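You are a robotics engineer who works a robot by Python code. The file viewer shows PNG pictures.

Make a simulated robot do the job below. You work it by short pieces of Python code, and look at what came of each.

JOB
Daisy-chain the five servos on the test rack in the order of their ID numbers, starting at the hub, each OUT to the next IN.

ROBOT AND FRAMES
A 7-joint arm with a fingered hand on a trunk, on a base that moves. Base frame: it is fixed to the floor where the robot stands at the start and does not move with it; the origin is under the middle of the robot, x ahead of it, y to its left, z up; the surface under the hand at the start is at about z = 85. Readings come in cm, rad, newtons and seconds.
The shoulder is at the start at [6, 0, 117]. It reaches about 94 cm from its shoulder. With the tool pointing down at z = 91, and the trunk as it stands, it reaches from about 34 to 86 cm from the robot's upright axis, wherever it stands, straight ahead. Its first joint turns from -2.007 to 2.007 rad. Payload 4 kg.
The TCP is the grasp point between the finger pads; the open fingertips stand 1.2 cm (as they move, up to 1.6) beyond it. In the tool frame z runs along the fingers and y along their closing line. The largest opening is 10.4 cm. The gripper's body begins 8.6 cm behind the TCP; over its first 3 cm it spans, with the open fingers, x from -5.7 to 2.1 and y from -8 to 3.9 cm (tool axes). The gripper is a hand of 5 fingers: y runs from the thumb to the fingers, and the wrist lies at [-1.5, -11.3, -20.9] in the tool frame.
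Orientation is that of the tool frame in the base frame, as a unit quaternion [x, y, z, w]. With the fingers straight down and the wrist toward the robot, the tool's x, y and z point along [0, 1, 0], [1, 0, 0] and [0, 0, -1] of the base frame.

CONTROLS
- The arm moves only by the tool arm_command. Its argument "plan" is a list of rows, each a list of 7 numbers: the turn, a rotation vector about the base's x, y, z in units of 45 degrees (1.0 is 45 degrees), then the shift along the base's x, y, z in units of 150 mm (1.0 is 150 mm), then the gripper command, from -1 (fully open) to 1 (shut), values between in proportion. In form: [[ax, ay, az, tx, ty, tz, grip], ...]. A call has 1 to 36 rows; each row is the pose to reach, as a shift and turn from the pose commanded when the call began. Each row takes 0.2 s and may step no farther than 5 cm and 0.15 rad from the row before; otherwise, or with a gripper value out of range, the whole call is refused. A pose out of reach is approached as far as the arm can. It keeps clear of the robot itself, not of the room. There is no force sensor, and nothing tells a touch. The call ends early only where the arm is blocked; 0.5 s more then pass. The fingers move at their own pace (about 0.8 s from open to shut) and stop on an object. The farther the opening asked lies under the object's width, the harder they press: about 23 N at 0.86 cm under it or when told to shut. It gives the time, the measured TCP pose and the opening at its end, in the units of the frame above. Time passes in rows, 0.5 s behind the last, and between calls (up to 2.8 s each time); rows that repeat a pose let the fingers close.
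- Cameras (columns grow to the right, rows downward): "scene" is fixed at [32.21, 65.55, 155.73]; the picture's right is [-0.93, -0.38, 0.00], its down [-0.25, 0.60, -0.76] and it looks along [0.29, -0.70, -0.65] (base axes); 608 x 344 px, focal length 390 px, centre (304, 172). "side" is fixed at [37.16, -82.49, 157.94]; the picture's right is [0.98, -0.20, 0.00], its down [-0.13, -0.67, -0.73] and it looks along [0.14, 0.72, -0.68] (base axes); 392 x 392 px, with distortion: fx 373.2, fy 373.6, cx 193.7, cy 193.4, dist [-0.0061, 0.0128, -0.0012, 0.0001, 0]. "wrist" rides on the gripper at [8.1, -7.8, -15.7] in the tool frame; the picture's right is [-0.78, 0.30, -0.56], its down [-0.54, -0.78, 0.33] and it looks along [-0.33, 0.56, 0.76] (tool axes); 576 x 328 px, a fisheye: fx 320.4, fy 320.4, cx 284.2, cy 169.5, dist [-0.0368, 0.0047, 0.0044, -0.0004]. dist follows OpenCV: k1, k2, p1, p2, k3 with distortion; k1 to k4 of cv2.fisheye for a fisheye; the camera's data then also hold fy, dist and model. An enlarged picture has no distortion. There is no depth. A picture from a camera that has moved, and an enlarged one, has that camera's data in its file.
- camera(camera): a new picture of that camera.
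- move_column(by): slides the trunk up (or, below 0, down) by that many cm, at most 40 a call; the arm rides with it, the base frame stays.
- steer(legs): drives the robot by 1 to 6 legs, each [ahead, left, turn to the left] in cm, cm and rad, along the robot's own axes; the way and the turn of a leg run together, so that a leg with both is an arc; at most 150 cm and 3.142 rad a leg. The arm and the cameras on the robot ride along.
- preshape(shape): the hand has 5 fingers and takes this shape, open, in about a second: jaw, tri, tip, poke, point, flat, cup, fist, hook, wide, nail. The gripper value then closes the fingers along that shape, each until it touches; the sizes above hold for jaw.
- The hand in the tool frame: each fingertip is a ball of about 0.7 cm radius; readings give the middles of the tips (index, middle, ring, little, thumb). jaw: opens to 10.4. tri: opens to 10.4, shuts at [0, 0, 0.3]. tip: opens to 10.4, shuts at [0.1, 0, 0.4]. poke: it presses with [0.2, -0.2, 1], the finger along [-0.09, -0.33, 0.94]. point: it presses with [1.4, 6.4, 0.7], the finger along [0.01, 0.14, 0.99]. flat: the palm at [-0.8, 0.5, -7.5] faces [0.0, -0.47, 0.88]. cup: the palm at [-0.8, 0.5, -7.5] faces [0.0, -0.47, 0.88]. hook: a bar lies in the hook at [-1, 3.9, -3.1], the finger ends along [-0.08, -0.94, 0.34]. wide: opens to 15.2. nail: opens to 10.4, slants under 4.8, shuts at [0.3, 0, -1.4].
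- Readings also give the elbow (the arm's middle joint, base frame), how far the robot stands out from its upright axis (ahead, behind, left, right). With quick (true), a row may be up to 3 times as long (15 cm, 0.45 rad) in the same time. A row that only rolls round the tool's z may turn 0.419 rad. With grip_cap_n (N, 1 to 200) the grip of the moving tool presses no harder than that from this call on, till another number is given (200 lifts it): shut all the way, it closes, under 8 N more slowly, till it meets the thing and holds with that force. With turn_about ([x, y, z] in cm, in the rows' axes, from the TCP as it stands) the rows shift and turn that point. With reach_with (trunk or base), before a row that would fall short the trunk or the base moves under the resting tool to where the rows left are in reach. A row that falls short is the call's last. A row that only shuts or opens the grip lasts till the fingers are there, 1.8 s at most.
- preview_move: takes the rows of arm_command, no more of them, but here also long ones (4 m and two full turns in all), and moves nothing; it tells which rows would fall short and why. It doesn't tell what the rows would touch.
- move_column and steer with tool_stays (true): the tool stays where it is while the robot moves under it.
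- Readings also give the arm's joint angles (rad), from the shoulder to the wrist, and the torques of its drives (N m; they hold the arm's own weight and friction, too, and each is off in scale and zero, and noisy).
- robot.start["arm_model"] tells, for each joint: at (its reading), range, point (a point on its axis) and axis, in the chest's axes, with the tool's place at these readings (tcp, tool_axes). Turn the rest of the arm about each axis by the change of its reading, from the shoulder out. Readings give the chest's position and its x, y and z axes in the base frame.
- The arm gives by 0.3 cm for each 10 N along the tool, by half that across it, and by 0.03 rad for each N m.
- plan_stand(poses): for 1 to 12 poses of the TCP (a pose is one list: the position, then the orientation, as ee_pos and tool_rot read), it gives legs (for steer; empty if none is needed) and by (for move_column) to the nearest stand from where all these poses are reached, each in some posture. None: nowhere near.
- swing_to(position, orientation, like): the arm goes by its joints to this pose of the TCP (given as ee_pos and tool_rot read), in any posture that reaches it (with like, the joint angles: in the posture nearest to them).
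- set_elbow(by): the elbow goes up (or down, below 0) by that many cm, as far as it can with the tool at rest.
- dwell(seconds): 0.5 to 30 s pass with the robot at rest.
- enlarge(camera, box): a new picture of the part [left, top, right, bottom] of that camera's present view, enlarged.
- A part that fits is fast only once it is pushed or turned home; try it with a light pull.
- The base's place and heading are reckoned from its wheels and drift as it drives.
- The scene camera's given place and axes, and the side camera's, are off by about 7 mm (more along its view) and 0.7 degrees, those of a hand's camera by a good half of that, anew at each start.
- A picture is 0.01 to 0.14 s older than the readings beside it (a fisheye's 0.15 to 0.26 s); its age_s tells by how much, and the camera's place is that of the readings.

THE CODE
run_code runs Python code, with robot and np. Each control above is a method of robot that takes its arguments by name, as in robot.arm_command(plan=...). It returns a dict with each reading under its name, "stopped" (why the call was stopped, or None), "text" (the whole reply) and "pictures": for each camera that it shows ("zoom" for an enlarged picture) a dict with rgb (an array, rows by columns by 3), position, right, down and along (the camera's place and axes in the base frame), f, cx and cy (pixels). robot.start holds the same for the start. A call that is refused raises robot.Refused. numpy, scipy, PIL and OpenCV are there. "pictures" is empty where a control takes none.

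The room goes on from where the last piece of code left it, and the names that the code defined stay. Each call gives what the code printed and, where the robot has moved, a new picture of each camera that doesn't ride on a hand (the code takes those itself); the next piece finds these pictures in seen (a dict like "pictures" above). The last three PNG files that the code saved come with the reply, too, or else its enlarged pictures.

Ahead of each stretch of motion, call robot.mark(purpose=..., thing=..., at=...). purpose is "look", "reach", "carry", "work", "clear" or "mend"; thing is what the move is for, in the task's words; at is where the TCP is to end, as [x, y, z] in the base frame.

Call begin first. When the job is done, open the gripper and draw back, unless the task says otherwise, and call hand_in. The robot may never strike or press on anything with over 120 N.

Request:
begin()

```text
The code runs in /workdir/runs/start0.
clock: 0.0
ee_pos: [47.08, -8.79, 115.57]
tool_rot: [0.707, 0.707, 0.0, 0.0]
gripper_width: 10.38
shape: jaw
fingertips: [[0.65, 5.75, 0.33], [-1.1, 5.91, 0.45], [-2.8, 5.92, 0.02], [-4.3, 5.72, -1.89], [0.0, -5.9, 0.24]]
joint angles: [0.108, 0.003, -0.229, 2.025, 0.407, 0.532, -0.628]
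joint torques: [-0.27, -9.95, 0.1, -5.91, 0.29, -0.41, 0.04]
elbow: [6.18, -0.07, 152.25]
trunk travel left (down, up): [-75.0, 24.0]
robot x, y, heading: [-0.41, -0.36, 0.004]
stands out: [54.8, 27.6, 27.6, 27.6]
chest position: [0.16, 0.02, 116.97]
chest axes: [[1.0, 0.0, -0.0007], [0.0, 1.0, -0.0004], [0.0007, 0.0004, 1.0]]
at 0 s; pictures: scene, side
```

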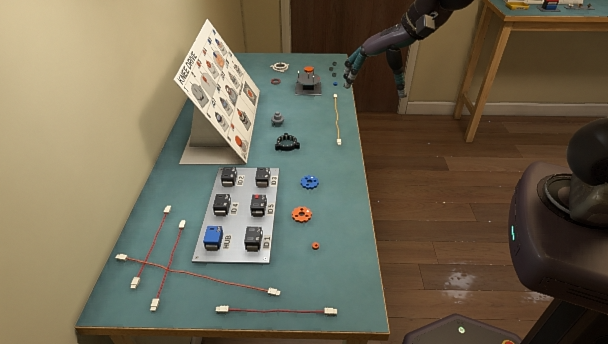

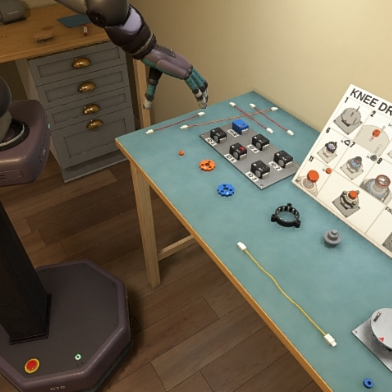

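```python
import numpy as np, cv2
from PIL import Image
print(robot.start.keys())
print(robot.start['arm_model'])
print(robot.start['text'])
def save(p,name):
    Image.fromarray(p['rgb']).save(name)
r=robot.enlarge(camera='scene',box=[180,155,300,275])
print(r.keys(), {k:v for k,v in r['pictures']['zoom'].items() if k!='rgb'}, r['pictures']['zoom']['rgb'].shape)
Z1=r['pictures']['zoom']; save(Z1,'z1.png')
r=robot.enlarge(camera='side',box=[195,105,305,195])
Z2=r['pictures']['zoom']; save(Z2,'z2.png')
r=robot.camera(camera='wrist')
W0=r['pictures']['wrist']; save(W0,'w0.png')
print({k:v for k,v in W0.items() if k!='rgb'})
```

```text
dict_keys(['stopped', 'text', 'clock', 'ee_pos', 'tool_rot', 'gripper_width', 'shape', 'fingertips', 'joint angles', 'joint torques', 'elbow', 'trunk travel left (down, up)', 'robot x, y, heading', 'stands out', 'chest position', 'chest axes', 'pictures', 'arm_model'])
{'at': [0.10891, 0.00384, -0.22899, 2.02423, 0.40579, 0.5318, -0.62797], 'range': [[-1.95477, 1.95477], [-0.31416, 2.70526], [-2.56563, 2.56563], [0.03491, 2.6529], [-2.86234, 2.86234], [-2.00713, 2.00713], [-3.00197, 3.00197]], 'point': [[5.92, -0.04, -9.98], [5.91, -0.05, 0.02], [5.95, -0.06, 10.52], [6.02, -0.08, 35.02], [15.5, -3.41, 30.08], [35.66, -10.5, 19.58], [39.87, -10.5, 14.0]], 'axis': [[0.0007, 0.0004, -1.0], [0.1088, 0.9941, 0.0005], [0.0031, -0.0008, 1.0], [0.3316, 0.9434, -0.0002], [0.8467, -0.2978, -0.4409], [0.4689, 0.8091, 0.3541], [0.6024, 0.0002, -0.7982]], 'slides': [False, False, False, False, False, False, False], 'tcp': [47.02, -8.99, -1.33], 'tool_axes': [[0.0, 1.0, 0.0003], [1.0, 0.0, 0.0007], [0.0007, 0.0003, -1.0]]}
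clock: 0.0
ee_pos: [47.08, -8.79, 115.57]
tool_rot: [0.707, 0.707, 0.0, 0.0]
gripper_width: 10.38
shape: jaw
fingertips: [[0.65, 5.75, 0.33], [-1.1, 5.91, 0.45], [-2.8, 5.92, 0.02], [-4.3, 5.72, -1.89], [0.0, -5.9, 0.24]]
joint angles: [0.108, 0.003, -0.229, 2.025, 0.407, 0.532, -0.628]
joint torques: [-0.27, -9.95, 0.1, -5.91, 0.29, -0.41, 0.04]
elbow: [6.18, -0.07, 152.25]
trunk travel left (down, up): [-75.0, 24.0]
robot x, y, heading: [-0.41, -0.36, 0.004]
stands out: [54.8, 27.6, 27.6, 27.6]
chest position: [0.16, 0.02, 116.97]
chest axes: [[1.0, 0.0, -0.0007], [0.0, 1.0, -0.0004], [0.0007, 0.0004, 1.0]]
dict_keys(['stopped', 'text', '2.87 times; it has an f, cx and cy of its own', 'pictures']) {'position': array([ 32.21,  65.55, 155.73]), 'right': array([-0.9254, -0.379 ,  0.    ]), 'down': array([-0.2467,  0.6022, -0.7593]), 'along': array([ 0.2878, -0.7026, -0.6508]), 'f': 1117.1, 'cx': 487.5, 'cy': 48.7, 'age_s': 0.123} (344, 608, 3)
{'position': array([ 39.41,  -0.8 , 131.26]), 'right': array([ 0.2964, -0.7757,  0.5572]), 'down': array([-0.776 , -0.5358, -0.333 ]), 'along': array([ 0.5568, -0.3336, -0.7608]), 'f': 320.4, 'cx': 284.2, 'cy': 169.5, 'fy': 320.4, 'dist': array([-0.0368,  0.0047,  0.0044, -0.0004]), 'model': 'fisheye', 'age_s': 0.166}
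at 0 s; pictures: z1.png, z2.png, w0.png
```

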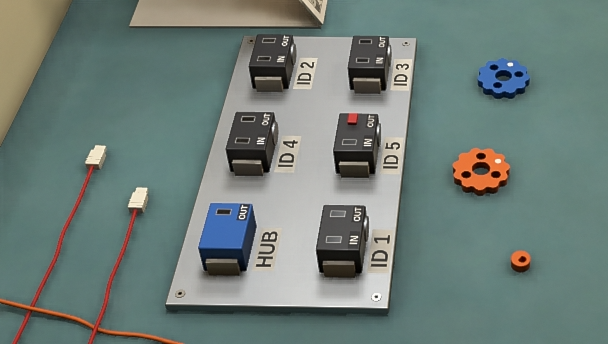

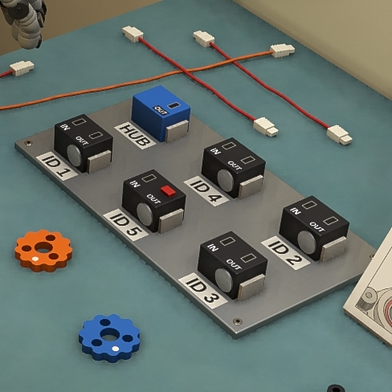

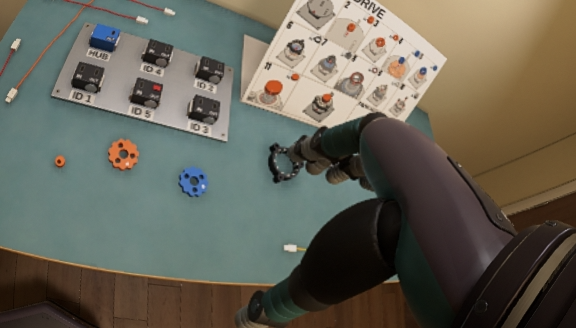

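```python
def zoom(cam,box,name=None,scale=1):
    r=robot.enlarge(camera=cam,box=list(box))
    p=r['pictures']['zoom']
    if name:
        im=Image.fromarray(p['rgb'])
        if scale!=1: im=im.resize((int(im.width*scale),int(im.height*scale)),Image.BICUBIC)
        im.save(name)
    return p
A=zoom('scene',[100,195,260,320],'a.png',2)
B=zoom('scene',[200,270,350,330],'b.png',2)
C=zoom('scene',[285,85,385,150],'c.png',2)
```

```text
at 0 s; pictures: a.png, b.png, c.png
```

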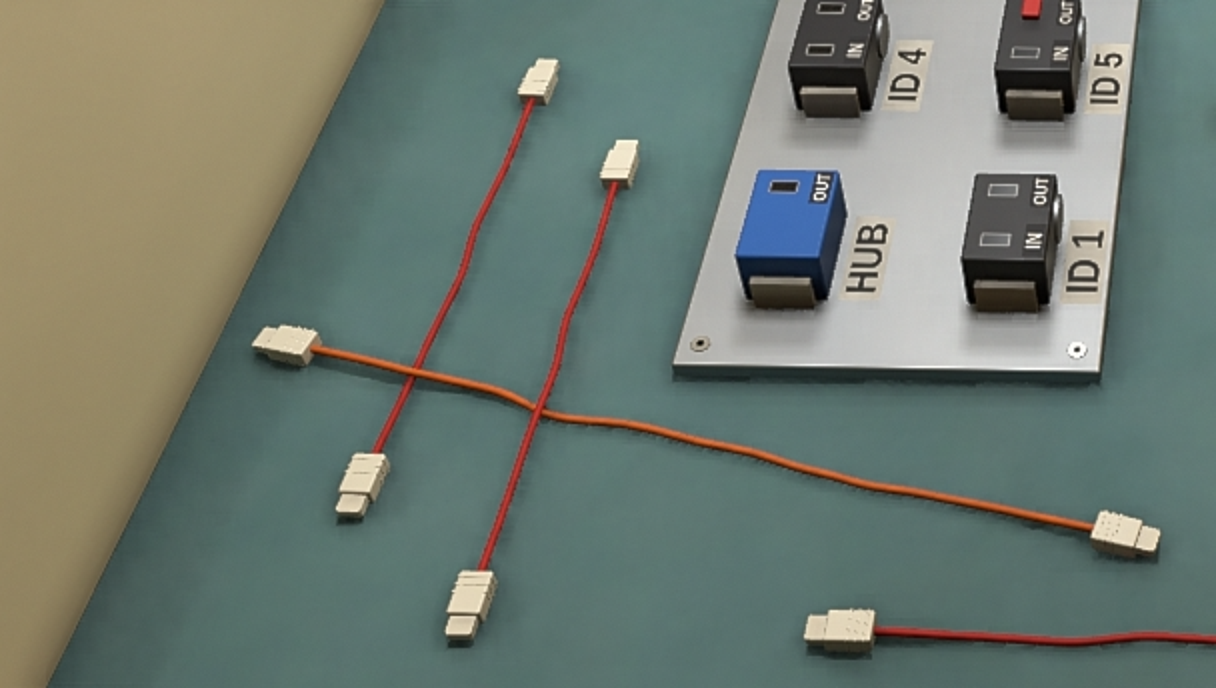

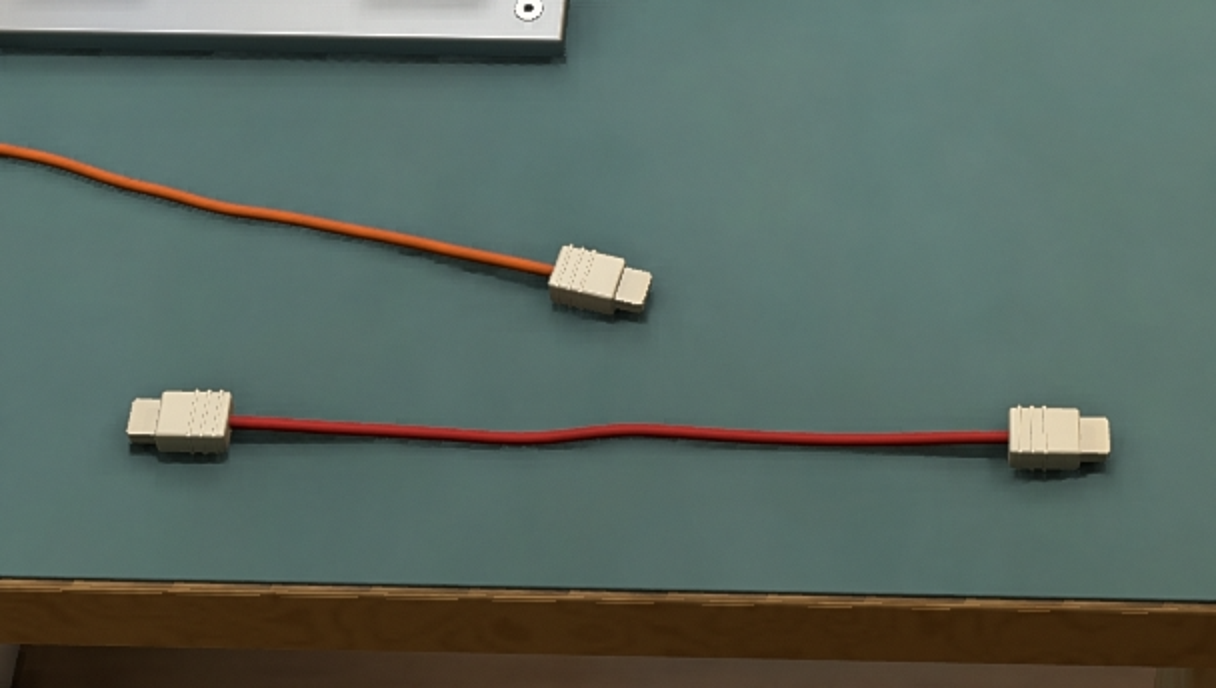

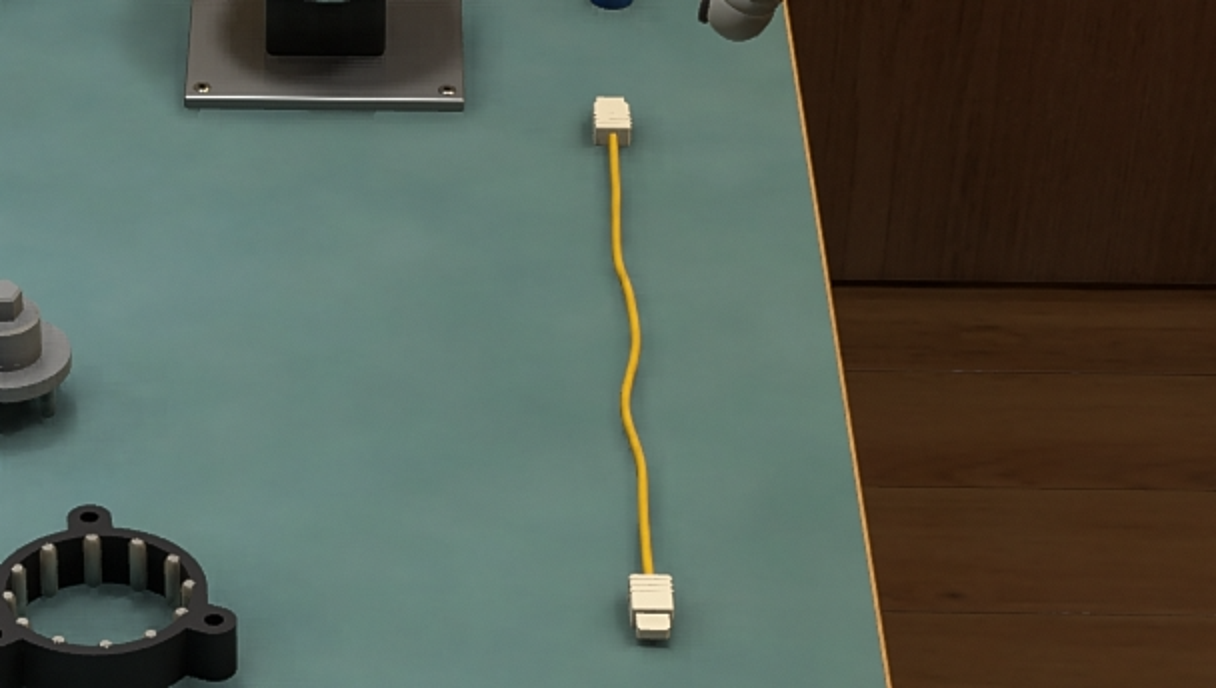

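```python
D=zoom('scene',[190,205,290,262],'a.png',2)
E=zoom('scene',[195,160,295,217],'b.png',2)
F=zoom('side',[205,110,270,175],'c.png',2.5)
```

```text
at 0 s; pictures: a.png, b.png, c.png
```

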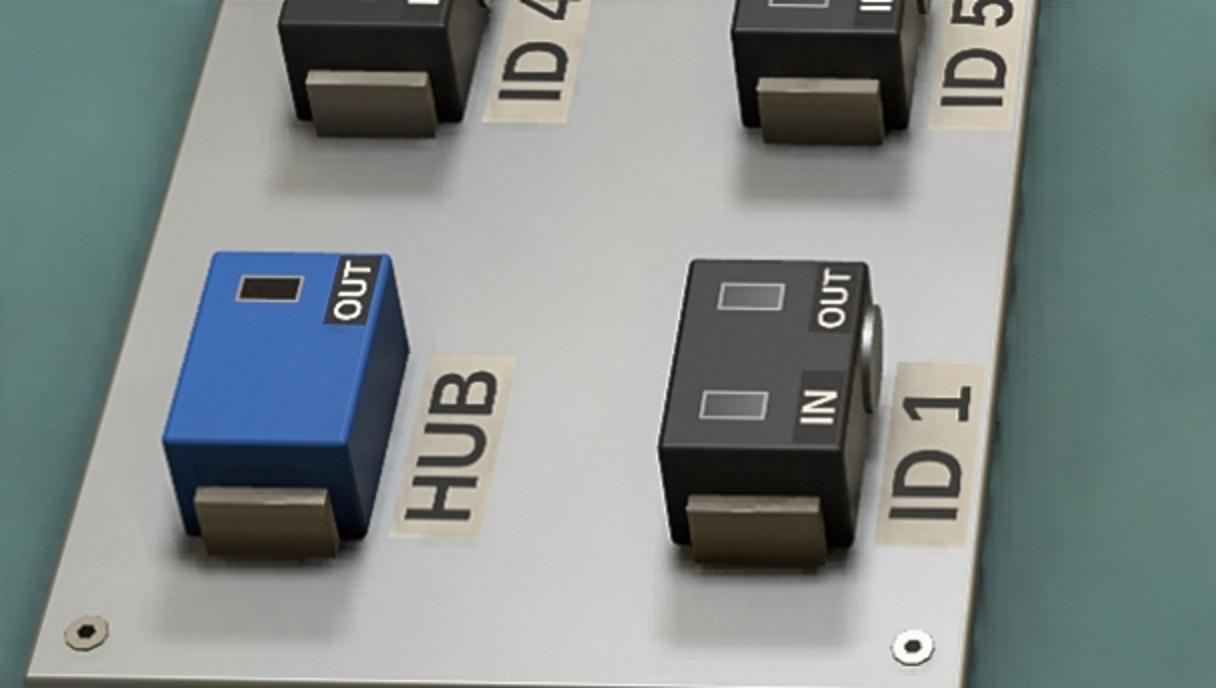

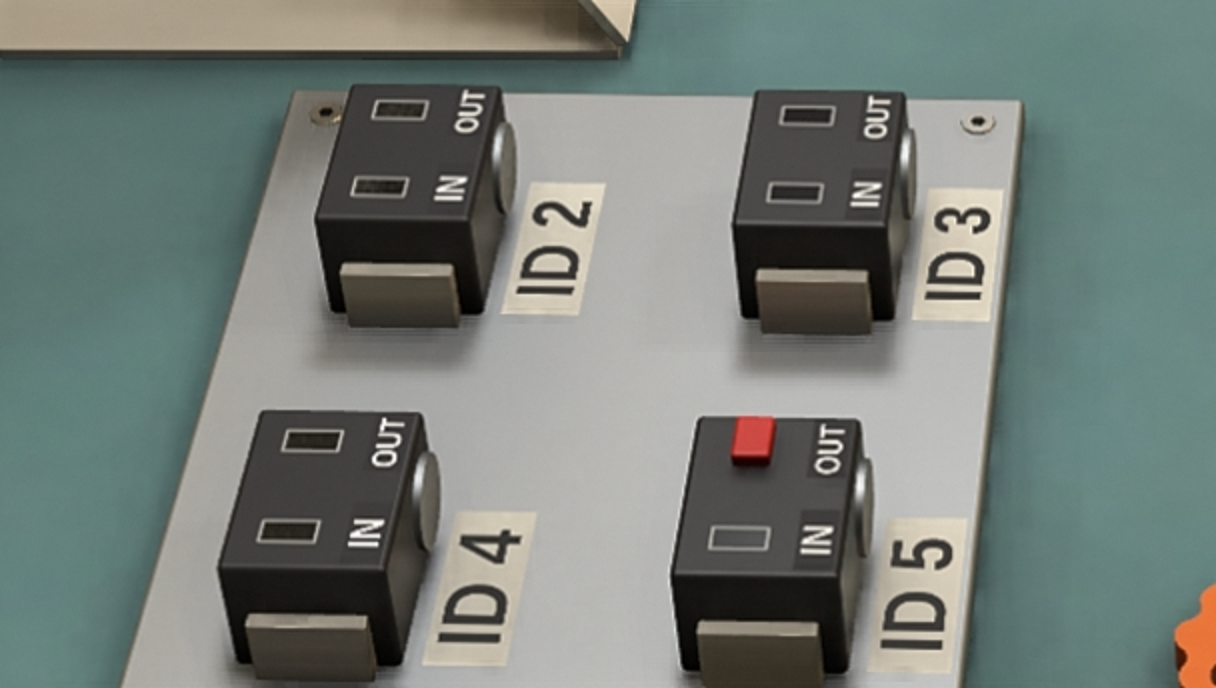

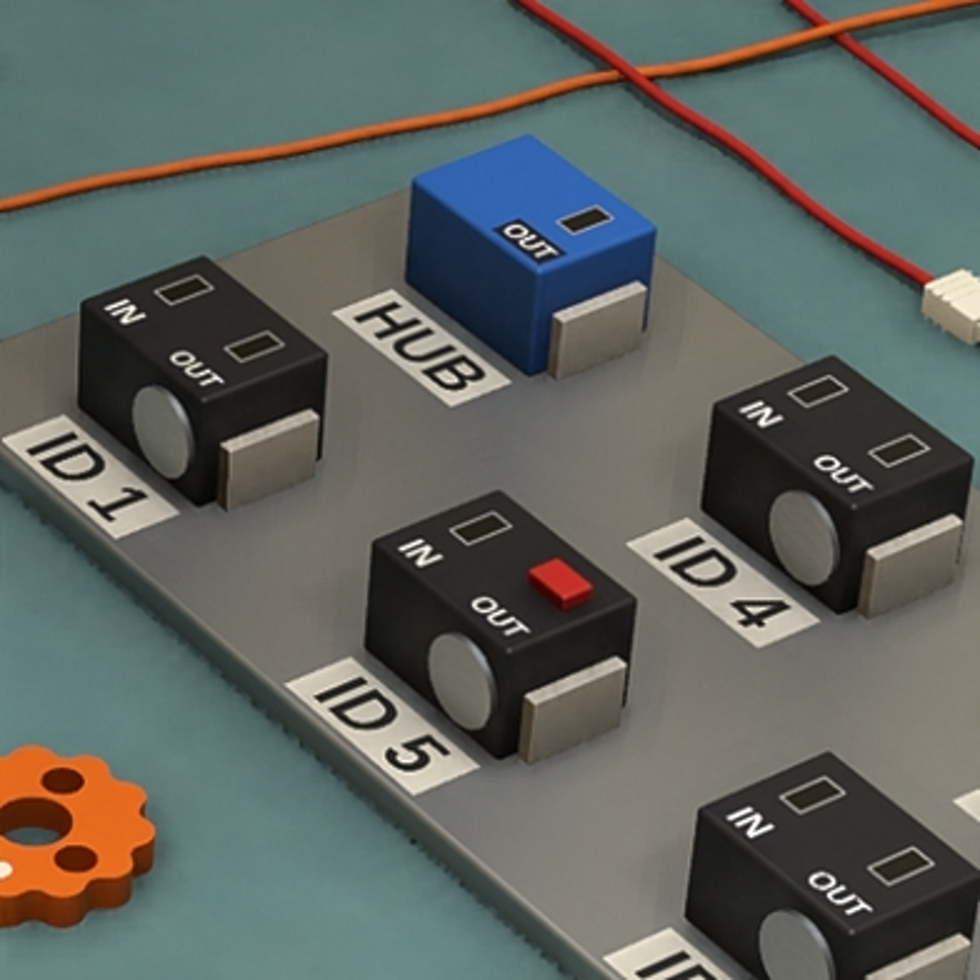

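```python
from scipy.spatial.transform import Rotation as Rot
from scipy.optimize import least_squares
np.set_printoptions(precision=3,suppress=True,linewidth=160)
def camR(c): return np.array([c['right'],c['down'],c['along']]).T  # cam->base
def ray0(c,u,v):
    d=camR(c)@np.array([(u-c['cx'])/c['f'],(v-c['cy'])/c.get('fy',c['f']),1.]); return np.array(c['position'],float),d/np.linalg.norm(d)
def onz(c,u,v,z):
    o,d=ray0(c,u,v); return o+d*(z-o[2])/d[2]
def tri(rays):
    A_=np.zeros((3,3));b=np.zeros(3)
    for o,d in rays:
        M=np.eye(3)-np.outer(d,d);A_+=M;b+=M@o
    p=np.linalg.solve(A_,b)
    return p,[float(np.linalg.norm(np.cross(p-o,d))) for o,d in rays]
for c in (D,E,F,Z2): print({k:v for k,v in c.items() if k!='rgb'})
pts={'hub':((D,270,289),(F,587,219)),'1in':((D,734,405),(F,183,290)),'1out':((D,751,296),(F,254,347)),
'4in':((E,289,531),(F,818,391)),'4out':((E,312,440),(F,899,450)),'5in':((E,739,538),(F,481,527)),'3in':((E,795,192),(F,812,794)),'3out':((E,807,115),(F,902,866))}
for k,(a,b) in pts.items():
    print(k,*tri([ray0(a[0],a[1]/2,a[2]/2),ray0(b[0],b[1]/2.5,b[2]/2.5)]))
for n,c,l in [('red1',A,[(545,62),(532,98),(377,452),(348,515)]),('red2',A,[(626,142),(615,182),(484,570),(459,638)]),('orange',A,[(255,340),(315,348),(1093,528),(1157,540)]),('red3',B,[(128,422),(230,422),(1008,437),(1110,437)]),('yellow',C,[(611,97),(613,135),(648,575),(653,632)])]:
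    P=[onz(c,u/2,v/2,85.5) for u,v in l]
    print(n,np.array(P)[:,:2].round(1).tolist(),np.linalg.norm(P[1]-P[2]),np.linalg.norm(P[0]-P[3]))
G=zoom('wrist',[50,10,240,150],'a.png',2)
print({k:v for k,v in G.items() if k!='rgb'})
H=zoom('scene',[290,300,350,322],'b.png',2)
I_=zoom('side',[225,230,260,265],'c.png',2)
```

```text
{'position': array([ 32.21,  65.55, 155.73]), 'right': array([-0.925, -0.379,  0.   ]), 'down': array([-0.247,  0.602, -0.759]), 'along': array([ 0.288, -0.703, -0.651]), 'f': 2351.7, 'cx': 690.2, 'cy': -199.2, 'age_s': 0.123}
{'position': array([ 32.21,  65.55, 155.73]), 'right': array([-0.925, -0.379,  0.   ]), 'down': array([-0.247,  0.602, -0.759]), 'along': array([ 0.288, -0.703, -0.651]), 'f': 2351.7, 'cx': 660.1, 'cy': 72.4, 'age_s': 0.123}
{'position': array([ 37.16, -82.49, 157.94]), 'right': array([ 0.981, -0.196,  0.   ]), 'down': array([-0.133, -0.666, -0.734]), 'along': array([ 0.144,  0.72 , -0.679]), 'f': 2250.5, 'cx': -68.4, 'cy': 502.3, 'age_s': 0.122}
{'position': array([ 37.16, -82.49, 157.94]), 'right': array([ 0.981, -0.196,  0.   ]), 'down': array([-0.133, -0.666, -0.734]), 'along': array([ 0.144,  0.72 , -0.679]), 'f': 1329.1, 'cx': -4.8, 'cy': 350.1, 'age_s': 0.122}
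hub [74.088 19.593 89.452] [0.822925182379405, 0.8229251823793865]
1in [64.698 18.823 89.41 ] [0.7291524866941181, 0.7291524866940918]
1out [65.665 16.378 89.384] [0.7402714667886151, 0.740271466788611]
4in [76.97  12.184 89.39 ] [0.8337181872675775, 0.8337181872675637]
4out [77.936  9.752 89.379] [0.839843850187345, 0.8398438501873317]
5in [68.576  8.989 89.336] [0.7964991870678532, 0.7964991870678376]
3in [72.422 -0.886 89.259] [0.8404208760267639, 0.8404208760267933]
3out [73.403 -3.345 89.218] [0.8598057823838686, 0.8598057823838829]
red1 [[89.7, 14.9], [88.9, 16.9], [82.7, 34.5], [81.9, 37.1]] 18.57474494232307 23.57334625551775
red2 [[83.4, 17.6], [82.5, 19.7], [75.7, 37.0], [74.8, 39.6]] 18.630016237559314 23.633224904525147
orange [[90.8, 32.1], [88.3, 31.5], [55.9, 27.0], [53.5, 26.6]] 32.71577223791844 37.72587552599281
red3 [[63.6, 34.7], [61.3, 33.7], [43.7, 27.0], [41.4, 26.0]] 18.810453135991185 23.735263871452926
yellow [[69.2, -54.5], [68.3, -52.1], [59.2, -28.6], [58.2, -26.0]] 25.216635979214747 30.545421037737682
{'position': array([ 39.41,  -0.8 , 131.26]), 'right': array([ 0.296, -0.776,  0.557]), 'down': array([-0.776, -0.536, -0.333]), 'along': array([ 0.557, -0.334, -0.761]), 'f': 628.0, 'cx': 663.0, 'cy': 532.9, 'age_s': 0.166}
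at 0 s; pictures: a.png, b.png, c.png
```

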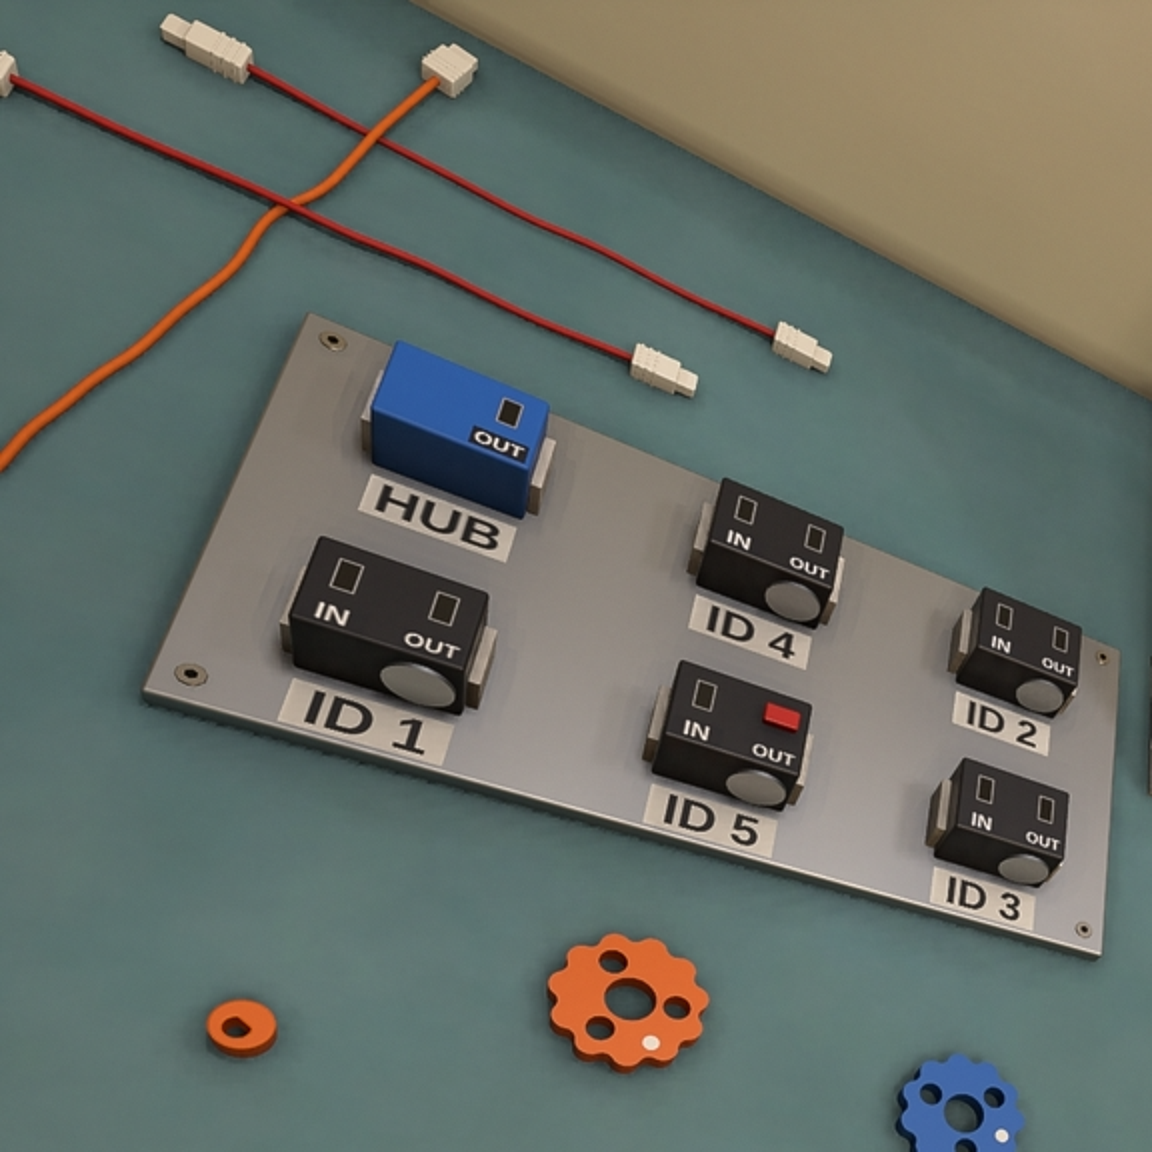

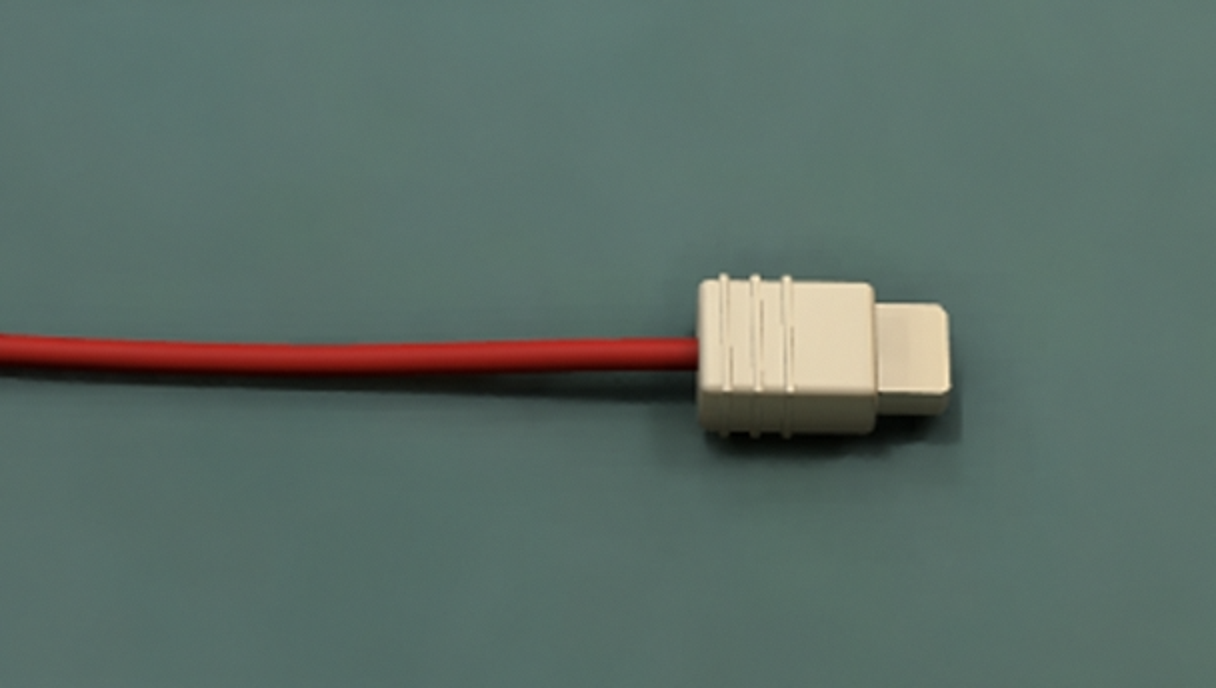

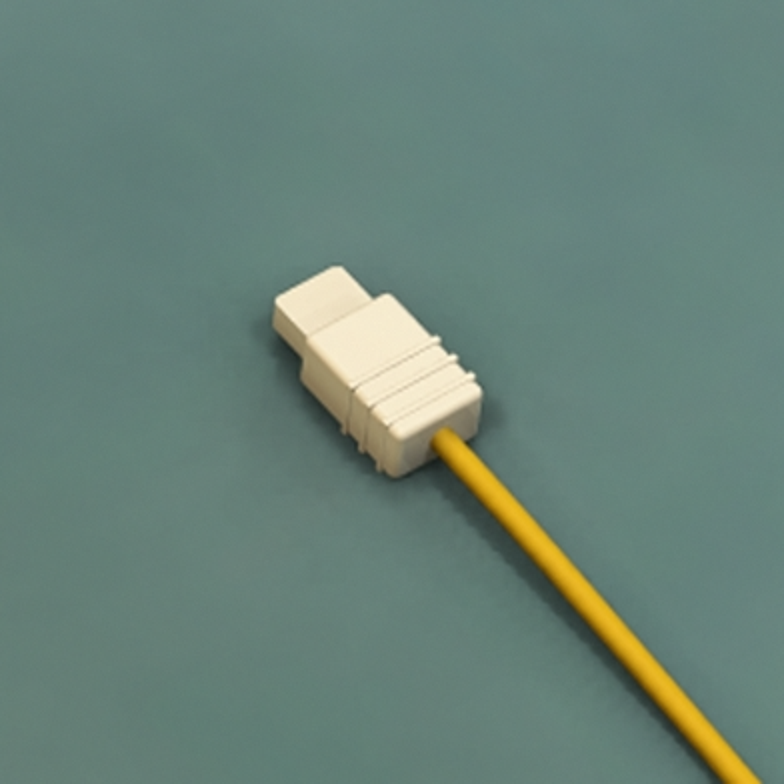

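```python
from scipy import ndimage as ndi
from scipy.optimize import minimize
st=robot.start
def poseof(r): return np.array(r['ee_pos'],float), Rot.from_quat(r['tool_rot']).as_matrix()
def orth(M):
    U,_,Vt=np.linalg.svd(M); return U@Vt
CAL={'scene':np.zeros(6),'side':np.zeros(6),'wrist':np.zeros(6)}
def cpose(c,cal=None):
    x=(cal or CAL)[c['name']]
    R=orth(camR(c)); return np.array(c['position'],float)+R@x[3:], R@Rot.from_rotvec(x[:3]).as_matrix()
def proj(c,P,cal=None):
    o,R=cpose(c,cal); q=(np.asarray(P,float)-o)@R
    return np.stack([c['f']*q[...,0]/q[...,2]+c['cx'],c.get('fy',c['f'])*q[...,1]/q[...,2]+c['cy']],-1)
def ray(c,u,v,cal=None):
    o,R=cpose(c,cal); d=R@np.array([(u-c['cx'])/c['f'],(v-c['cy'])/c.get('fy',c['f']),1.]); return o,d/np.linalg.norm(d)
def onz(c,u,v,z):
    o,d=ray(c,u,v); return o+d*(z-o[2])/d[2]
BASE={}
def full(cam):
    p=robot.camera(camera=cam)['pictures'][cam]; p['name']=cam; BASE[cam]=p; return p
def projfull(c,P):
    o,R=cpose(c); q=(np.atleast_2d(P)-o)@R
    K=np.array([[c['f'],0,c['cx']],[0,c.get('fy',c['f']),c['cy']],[0,0,1.]])
    if c['name']=='wrist':
        r=np.hypot(q[:,0],q[:,1]); th=np.arctan2(r,q[:,2]); k=c['dist']; td=th*(1+k[0]*th**2+k[1]*th**4+k[2]*th**6+k[3]*th**8)
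        return np.stack([c['f']*td*q[:,0]/r+c['cx'],c['f']*td*q[:,1]/r+c['cy']],-1)
    return cv2.projectPoints(q,np.zeros(3),np.zeros(3),K,np.array(c.get('dist',np.zeros(5)),float))[0][:,0]
def zoom(cam,box,name=None,scale=1):
    p=robot.enlarge(camera=cam,box=[float(b) for b in box])['pictures']['zoom']; p['name']=cam
    if name: show(p,name,scale)
    return p
def show(p,name,scale=1):
    im=Image.fromarray(p['rgb'] if isinstance(p,dict) else p)
    if scale!=1: im=im.resize((int(im.width*scale),int(im.height*scale)),Image.BICUBIC)
    im.save(name)
def zat(cam,P,mag=6,name=None,scale=1):
    c=BASE[cam]; u,v=projfull(c,P)[0]; h,w=c['rgb'].shape[:2]
    bw,bh=w/mag,h/mag
    l=np.clip(u-bw/2,0,w-bw); t=np.clip(v-bh/2,0,h-bh)
    return zoom(cam,[round(l),round(t),round(l+bw),round(t+bh)],name,scale)
for cam in CAL: full(cam)
ang=np.arctan2(12.184-8.989+9.752-(8.989-2.44),76.97-68.576+77.936-(68.576+.97)); print(np.degrees(ang))
e1=np.array([np.cos(ang),np.sin(ang),0]); e2=np.array([-np.sin(ang),np.cos(ang),0]); up=np.array([0,0,1.])
O=np.array([64.7,18.8,89.4])
grid={'1in':(0,0),'1out':(0,-2.6),'5in':(0,-10.6),'3in':(0,-21.2),'3out':(0,-23.8),'hub':(9,-2.6),'4in':(9,-10.6),'4out':(9,-13.2),'2in':(9,-21.2),'2out':(9,-23.8)}
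S={k:O+a*e1+b*e2 for k,(a,b) in grid.items()}
def rectify(c,P,half=2.0,res=0.02,a=None,b=None):
    a=e1 if a is None else a; b=e2 if b is None else b
    g=np.arange(-half,half+1e-9,res); A_,B_=np.meshgrid(g,-g)
    uv=proj(c,P+A_[...,None]*a+B_[...,None]*b).astype(np.float32)
    return cv2.remap(c['rgb'],uv[...,0],uv[...,1],cv2.INTER_CUBIC)
ZS={}
rows=[]
for cam in CAL:
    row=[]
    for k in S:
        ZS[cam,k]=zat(cam,S[k]); row.append(rectify(ZS[cam,k],S[k],2.0,0.03))
    rows.append(np.hstack(row))
show(np.vstack(rows),'a.png')
```

```text
20.866665301756175
at 0 s; pictures: a.png
```

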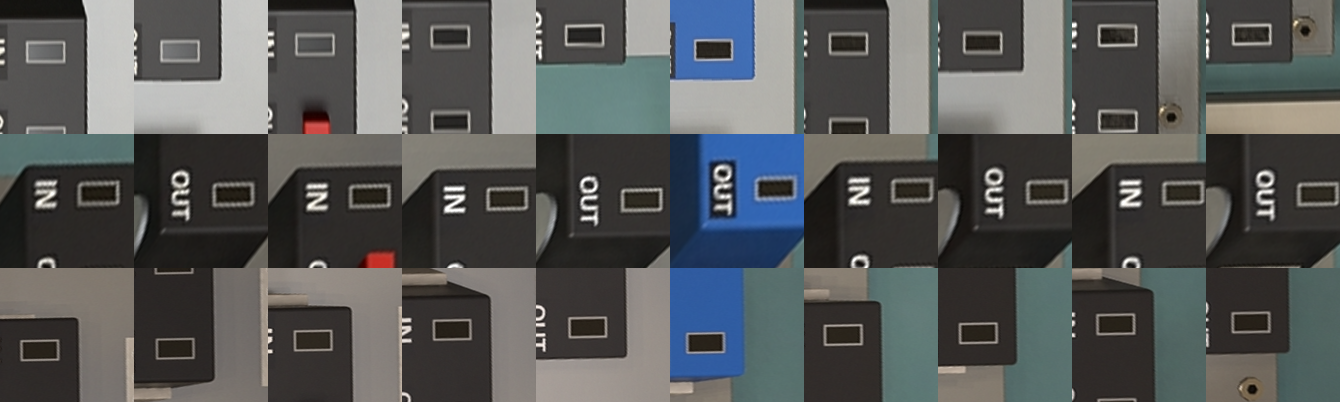

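```python
def fit_socket(c,P,half=2.2,res=0.02,search=None):
    im=rectify(c,P,half,res).astype(np.float32).min(2)
    rid=-ndi.gaussian_laplace(im,1.8); rid=np.clip(rid,0,np.percentile(rid,98.5))
    n=im.shape[0]; w,h=1.12,0.58
    T=np.zeros((int(h/res)+9,int(w/res)+9),np.float32); cv2.rectangle(T,(4,4),(T.shape[1]-5,T.shape[0]-5),1,1); T=ndi.gaussian_filter(T,1.2)
    m=cv2.matchTemplate(rid,T,cv2.TM_CCOEFF_NORMED)
    yy,xx=np.mgrid[:m.shape[0],:m.shape[1]]
    cx=(xx+(T.shape[1]-1)/2)*res-half; cy=half-(yy+(T.shape[0]-1)/2)*res
    m[np.abs(cy)>(search or 1.2)]=-1
    if search: m[np.abs(cx)>search]=-1
    i=np.unravel_index(m.argmax(),m.shape); x0=[cx[i],cy[i],w,h,0]
    rid=-ndi.gaussian_laplace(im,1.8)
    t=np.linspace(-.42,.42,25)
    def f(x):
        a=np.r_[t*x[2],t*x[2],np.full(25,x[2]/2),np.full(25,-x[2]/2)]; b=np.r_[np.full(25,x[3]/2),np.full(25,-x[3]/2),t*x[3],t*x[3]]
        X=x[0]+a*np.cos(x[4])-b*np.sin(x[4]); Y=x[1]+a*np.sin(x[4])+b*np.cos(x[4])
        return -ndi.map_coordinates(rid,[(half-Y)/res,(X+half)/res],order=1).mean()
    o=minimize(f,x0,method='Nelder-Mead',options=dict(initial_simplex=np.vstack([x0,x0+np.eye(5)*0.015]),xatol=1e-4,fatol=1e-4))
    x=o.x; return proj(c,P+x[0]*e1+x[1]*e2),x,float(m.max())
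OBS=[]
for (cam,k),c in ZS.items():
    uv,x,sc=fit_socket(c,S[k]); OBS.append((k,c,uv)); print(cam,k,x,round(sc,2))
```

```text
scene 1in [-0.64  0.45  1.12  0.58  0.  ] 0.93
scene 1out [-0.63   0.489  1.1    0.578  0.   ] 0.93
scene 5in [-0.6   0.67  1.12  0.58  0.  ] 0.9
scene 3in [-0.57  0.91  1.1   0.58  0.  ] 0.84
scene 3out [-0.557  0.96   1.113  0.56   0.   ] 0.93
scene hub [-0.71  0.51  1.1   0.58  0.  ] 0.89
scene 4in [-0.68   0.707  1.12   0.586 -0.   ] 0.9
scene 4out [-0.67  0.73  1.1   0.58 -0.  ] 0.88
scene 2in [-0.65  0.95  1.1   0.58  0.  ] 0.89
scene 2out [-0.64  0.98  1.12  0.56  0.  ] 0.94
side 1in [0.94  0.221 1.16  0.599 0.   ] 0.74
side 1out [ 0.97  0.2   1.14  0.6  -0.  ] 0.76
side 5in [1.04  0.151 1.156 0.606 0.013] 0.76
side 3in [1.14  0.067 1.16  0.587 0.   ] 0.79
side 3out [1.16 0.04 1.16 0.6  0.  ] 0.78
side hub [1.152 0.38  1.143 0.6   0.   ] 0.74
side 4in [ 1.23  0.32  1.14  0.6  -0.  ] 0.77
side 4out [1.26  0.276 1.16  0.593 0.   ] 0.78
side 2in [1.328 0.241 1.144 0.599 0.   ] 0.8
side 2out [ 1.35  0.2   1.14  0.6  -0.  ] 0.79
wrist 1in [-0.815 -0.457  1.1    0.574  0.023] 0.91
wrist 1out [-0.77 -0.41  1.1   0.58  0.  ] 0.91
wrist 5in [-0.659 -0.162  1.089  0.572  0.02 ] 0.92
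wrist 3in [-0.51  0.16  1.1   0.56  0.  ] 0.92
wrist 3out [-0.46  0.23  1.08  0.58  0.  ] 0.9
wrist hub [-0.95 -0.23  1.1   0.58  0.  ] 0.88
wrist 4in [-0.833  0.005  1.099  0.574  0.018] 0.9
wrist 4out [-0.81   0.054  1.1    0.572  0.   ] 0.91
wrist 2in [-0.701  0.324  1.089  0.572  0.022] 0.93
wrist 2out [-0.67  0.38  1.1   0.56  0.  ] 0.93
at 0 s; pictures: none, as the robot has not moved
```

```python
p0,R0=poseof(st)
tips=np.array(st['fingertips'])@R0.T+p0
def over(c,pts,name,scale=2,rad=None,lines=None):
    im=cv2.resize(c['rgb'],None,fx=scale,fy=scale,interpolation=cv2.INTER_CUBIC).copy()
    o,R=cpose(c)
    for P in pts:
        uv=(proj(c,P)+.5)*scale-.5
        cv2.circle(im,tuple((uv*16).round().astype(int).tolist()),2*16,(255,0,255),-1,cv2.LINE_AA,4)
        if rad: cv2.circle(im,tuple((uv*16).round().astype(int).tolist()),int(16*scale*rad*c['f']/((P-o)@R[:,2])),(255,255,0),1,cv2.LINE_AA,4)
    for a,b in (lines or []):
        ua=(proj(c,a)+.5)*scale-.5; ub=(proj(c,b)+.5)*scale-.5
        cv2.line(im,tuple((ua*16).round().astype(int).tolist()),tuple((ub*16).round().astype(int).tolist()),(0,255,0),1,cv2.LINE_AA,4)
    if name: Image.fromarray(im).save(name)
    return im
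Hs=zat('scene',p0+[0,0,4],4.5); over(Hs,tips,'a.png',2,.7)
Hd=zat('side',p0+[0,0,4],4); over(Hd,tips,'b.png',2.5,.7)
Hw=zoom('wrist',[200,90,420,328]); over(Hw,tips,'c.png',2,.7)
```

```text
at 0 s; pictures: a.png, b.png, c.png
```

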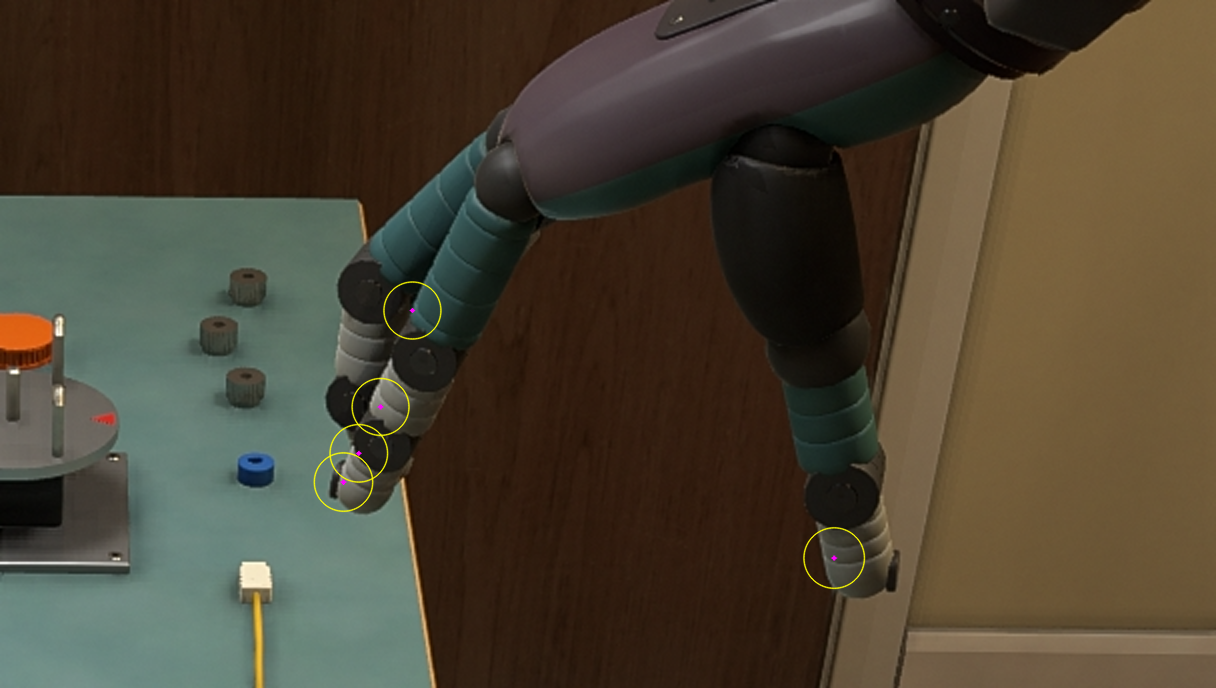

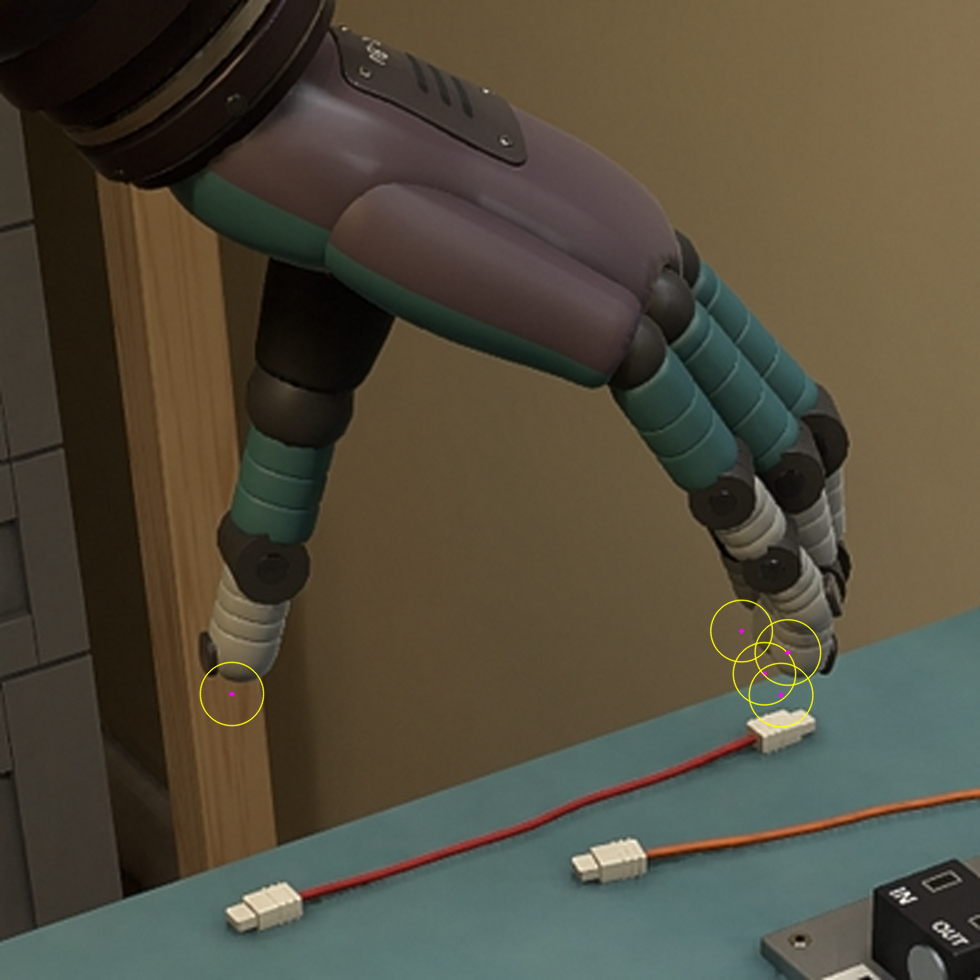

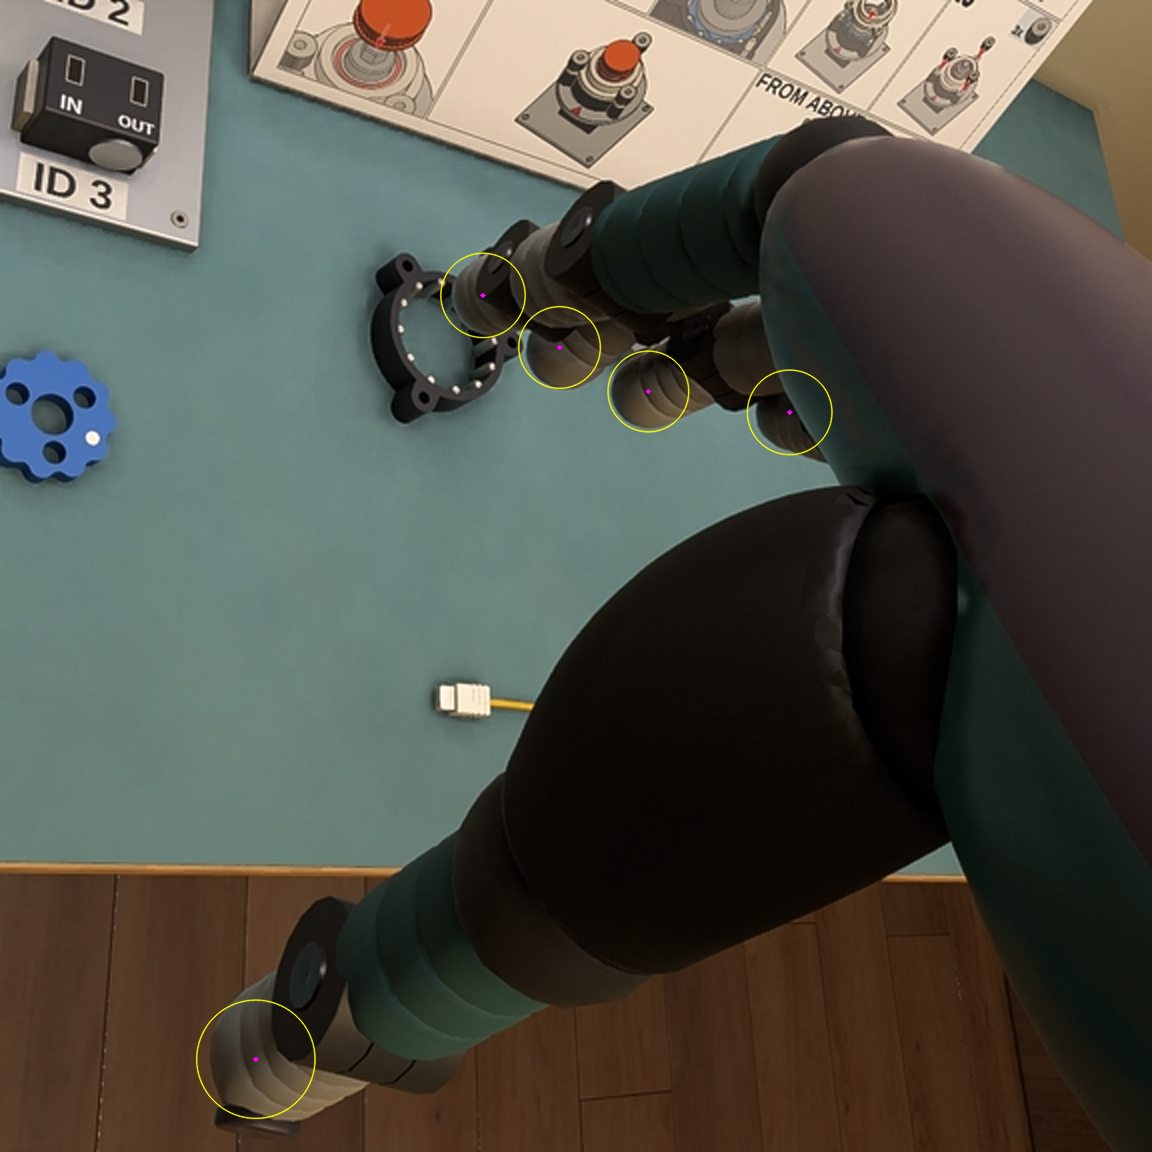

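```python
def px(u,v,s): return np.array([(u+.5)/s-.5,(v+.5)/s-.5])
KNOWN=[(tips[0],Hs,px(366,485,2),2),(tips[4],Hs,px(862,569,2),2),(tips[4],Hd,px(243,647,2.5),2),
 (tips[4],Hw,px(271,1058,2),3),(tips[1],Hw,px(567,348,2),3),(tips[2],Hw,px(652,392,2),3),(tips[0],Hw,px(495,295,2),3)]
def BA(verbose=True):
    global S,e1,e2,O
    names=list(S)
    def unpack(x):
        cal={'scene':x[:6],'side':x[6:12],'wrist':x[12:18]}
        return cal,{k:np.r_[x[19+2*i:21+2*i],x[18]] for i,k in enumerate(names)}
    def res(x):
        cal,P=unpack(x); r=[]
        for k,c,uv in OBS: r+=list((proj(c,P[k],cal)-uv)/c.get('sig',0.4))
        for Pk,c,uv,s in KNOWN: r+=list((proj(c,Pk,cal)-uv)/s)
        for n,s in (('scene',1),('side',1),('wrist',.55)): r+=list(cal[n][:3]/(0.009*s))+list(cal[n][3:]/(np.array([.5,.5,.9])*s))
        return np.array(r)
    x0=np.r_[CAL['scene'],CAL['side'],CAL['wrist'],S['hub'][2],np.ravel([S[k][:2] for k in names])]
    o=least_squares(res,x0); cal,P=unpack(o.x); CAL.update(cal); S=P
    cov=np.linalg.inv(o.jac.T@o.jac)
    if verbose:
        print('cost',o.cost,len(o.fun)); print(CAL); print('sd',np.sqrt(np.diag(cov))[18:23]); print(o.fun[2*len(OBS):])
    return o
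o=BA()
for k in S: print(k,S[k])
d=S['1in']-S['3out']+S['hub']-S['2out']; ang=np.arctan2(-d[0],d[1]); print(np.degrees(ang))
e1=np.array([np.cos(ang),np.sin(ang),0]); e2=np.array([-np.sin(ang),np.cos(ang),0]); O=S['1in'].copy()
def rk(P): P=np.asarray(P); return np.stack([(P-O)@e1,(P-O)@e2,P[...,2]],-1)
def unrk(a,b,z): return np.array([O[0],O[1],0])+a*e1+b*e2+z*up
for k in S: print(k,rk(S[k]))
PL={}
for n,c,l in [('red1',A,[(545,62),(532,98),(377,452),(348,515)]),('red2',A,[(626,142),(615,182),(484,570),(459,638)]),('orange',A,[(255,340),(315,348),(1093,528),(1157,540)]),('red3',B,[(128,422),(230,422),(1008,437),(1110,437)]),('yellow',C,[(611,97),(613,135),(648,575),(653,632)])]:
    c['name']='scene'; P=[onz(c,u/2,v/2,85.6) for u,v in l]
    for s,(a,b) in (('a',(P[0],P[1])),('b',(P[3],P[2]))):
        d=(a-b)/np.linalg.norm(a-b); PL[n+s]=(b+.9*d,np.arctan2(d[1],d[0])); print(n+s,PL[n+s][0],rk(PL[n+s][0]),np.degrees(PL[n+s][1]-ang).round())
ZP={}; rows=[]
for cam in ('scene','side'):
    row=[]
    for k,(P,a) in PL.items():
        c=ZP[cam,k]=zat(cam,P); u,v=proj(c,P); row.append(cv2.resize(cv2.getRectSubPix(c['rgb'],(100,100),(float(u),float(v))),None,fx=2.5,fy=2.5,interpolation=cv2.INTER_CUBIC))
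    rows+=[np.hstack(row[:5]),np.hstack(row[5:])]
show(np.vstack(rows),'a.png')
```

```text
cost 5.760249618041879 92
{'scene': array([ 0.002, -0.006, -0.008,  0.08 ,  0.071,  0.138]), 'side': array([-0.006, -0.004,  0.001, -0.131,  0.23 ,  1.388]), 'wrist': array([ 0.   ,  0.004,  0.002, -0.219, -0.019, -0.137])}
sd [0.192 0.17  0.168 0.172 0.159]
[ 0.751  0.539 -0.329 -0.582 -0.09  -0.083  0.063 -0.443 -0.177  0.043  0.346 -0.028 -0.795  0.279  0.214 -0.696 -0.944  0.16   0.142  0.153 -0.65  -0.43
  0.106 -0.263  0.461  1.542  0.042  0.762  0.353 -0.797 -0.069 -0.276]
1in [64.63  18.539 88.597]
1out [65.591 16.126 88.597]
5in [68.513  8.773 88.597]
3in [72.391 -0.985 88.597]
3out [73.352 -3.384 88.597]
hub [73.956 19.477 88.597]
4in [76.888 12.122 88.597]
4out [77.847  9.699 88.597]
2in [80.763  2.359 88.597]
2out [81.722 -0.059 88.597]
21.688641026001143
1in [ 0.     0.    88.597]
1out [ 0.002 -2.598 88.597]
5in [ -0.    -10.51   88.597]
3in [ -0.003 -21.01   88.597]
3out [  0.003 -23.595  88.597]
hub [ 9.013 -2.575 88.597]
4in [  9.019 -10.493  88.597]
4out [  9.015 -13.099  88.597]
2in [  9.012 -20.997  88.597]
2out [  9.009 -23.599  88.597]
red1a [89.406 16.555 85.6  ] [ 22.289 -11.     85.6  ] -89.0
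red1b [82.42  35.665 85.6  ] [22.86   9.339 85.6  ] 87.0
red2a [83.    19.215 85.6  ] [17.32  -6.161 85.6  ] -87.0
red2b [75.372 38.135 85.6  ] [17.223 14.239 85.6  ] 89.0
orangea [89.186 32.138 85.6  ] [27.844  3.561 85.6  ] -8.0
orangeb [55.196 26.934 85.6  ] [-5.663 11.287 85.6  ] -191.0
red3a [62.188 34.195 85.6  ] [ 3.517 15.45  85.6  ] 1.0
red3b [43.105 26.545 85.6  ] [-17.042  15.393  85.6  ] -179.0
yellowa [ 69.676 -52.882  85.6  ] [-21.705 -68.23   85.6  ] -91.0
yellowb [ 59.691 -27.695  85.6  ] [-21.675 -41.136  85.6  ] 90.0
at 0 s; pictures: a.png
```

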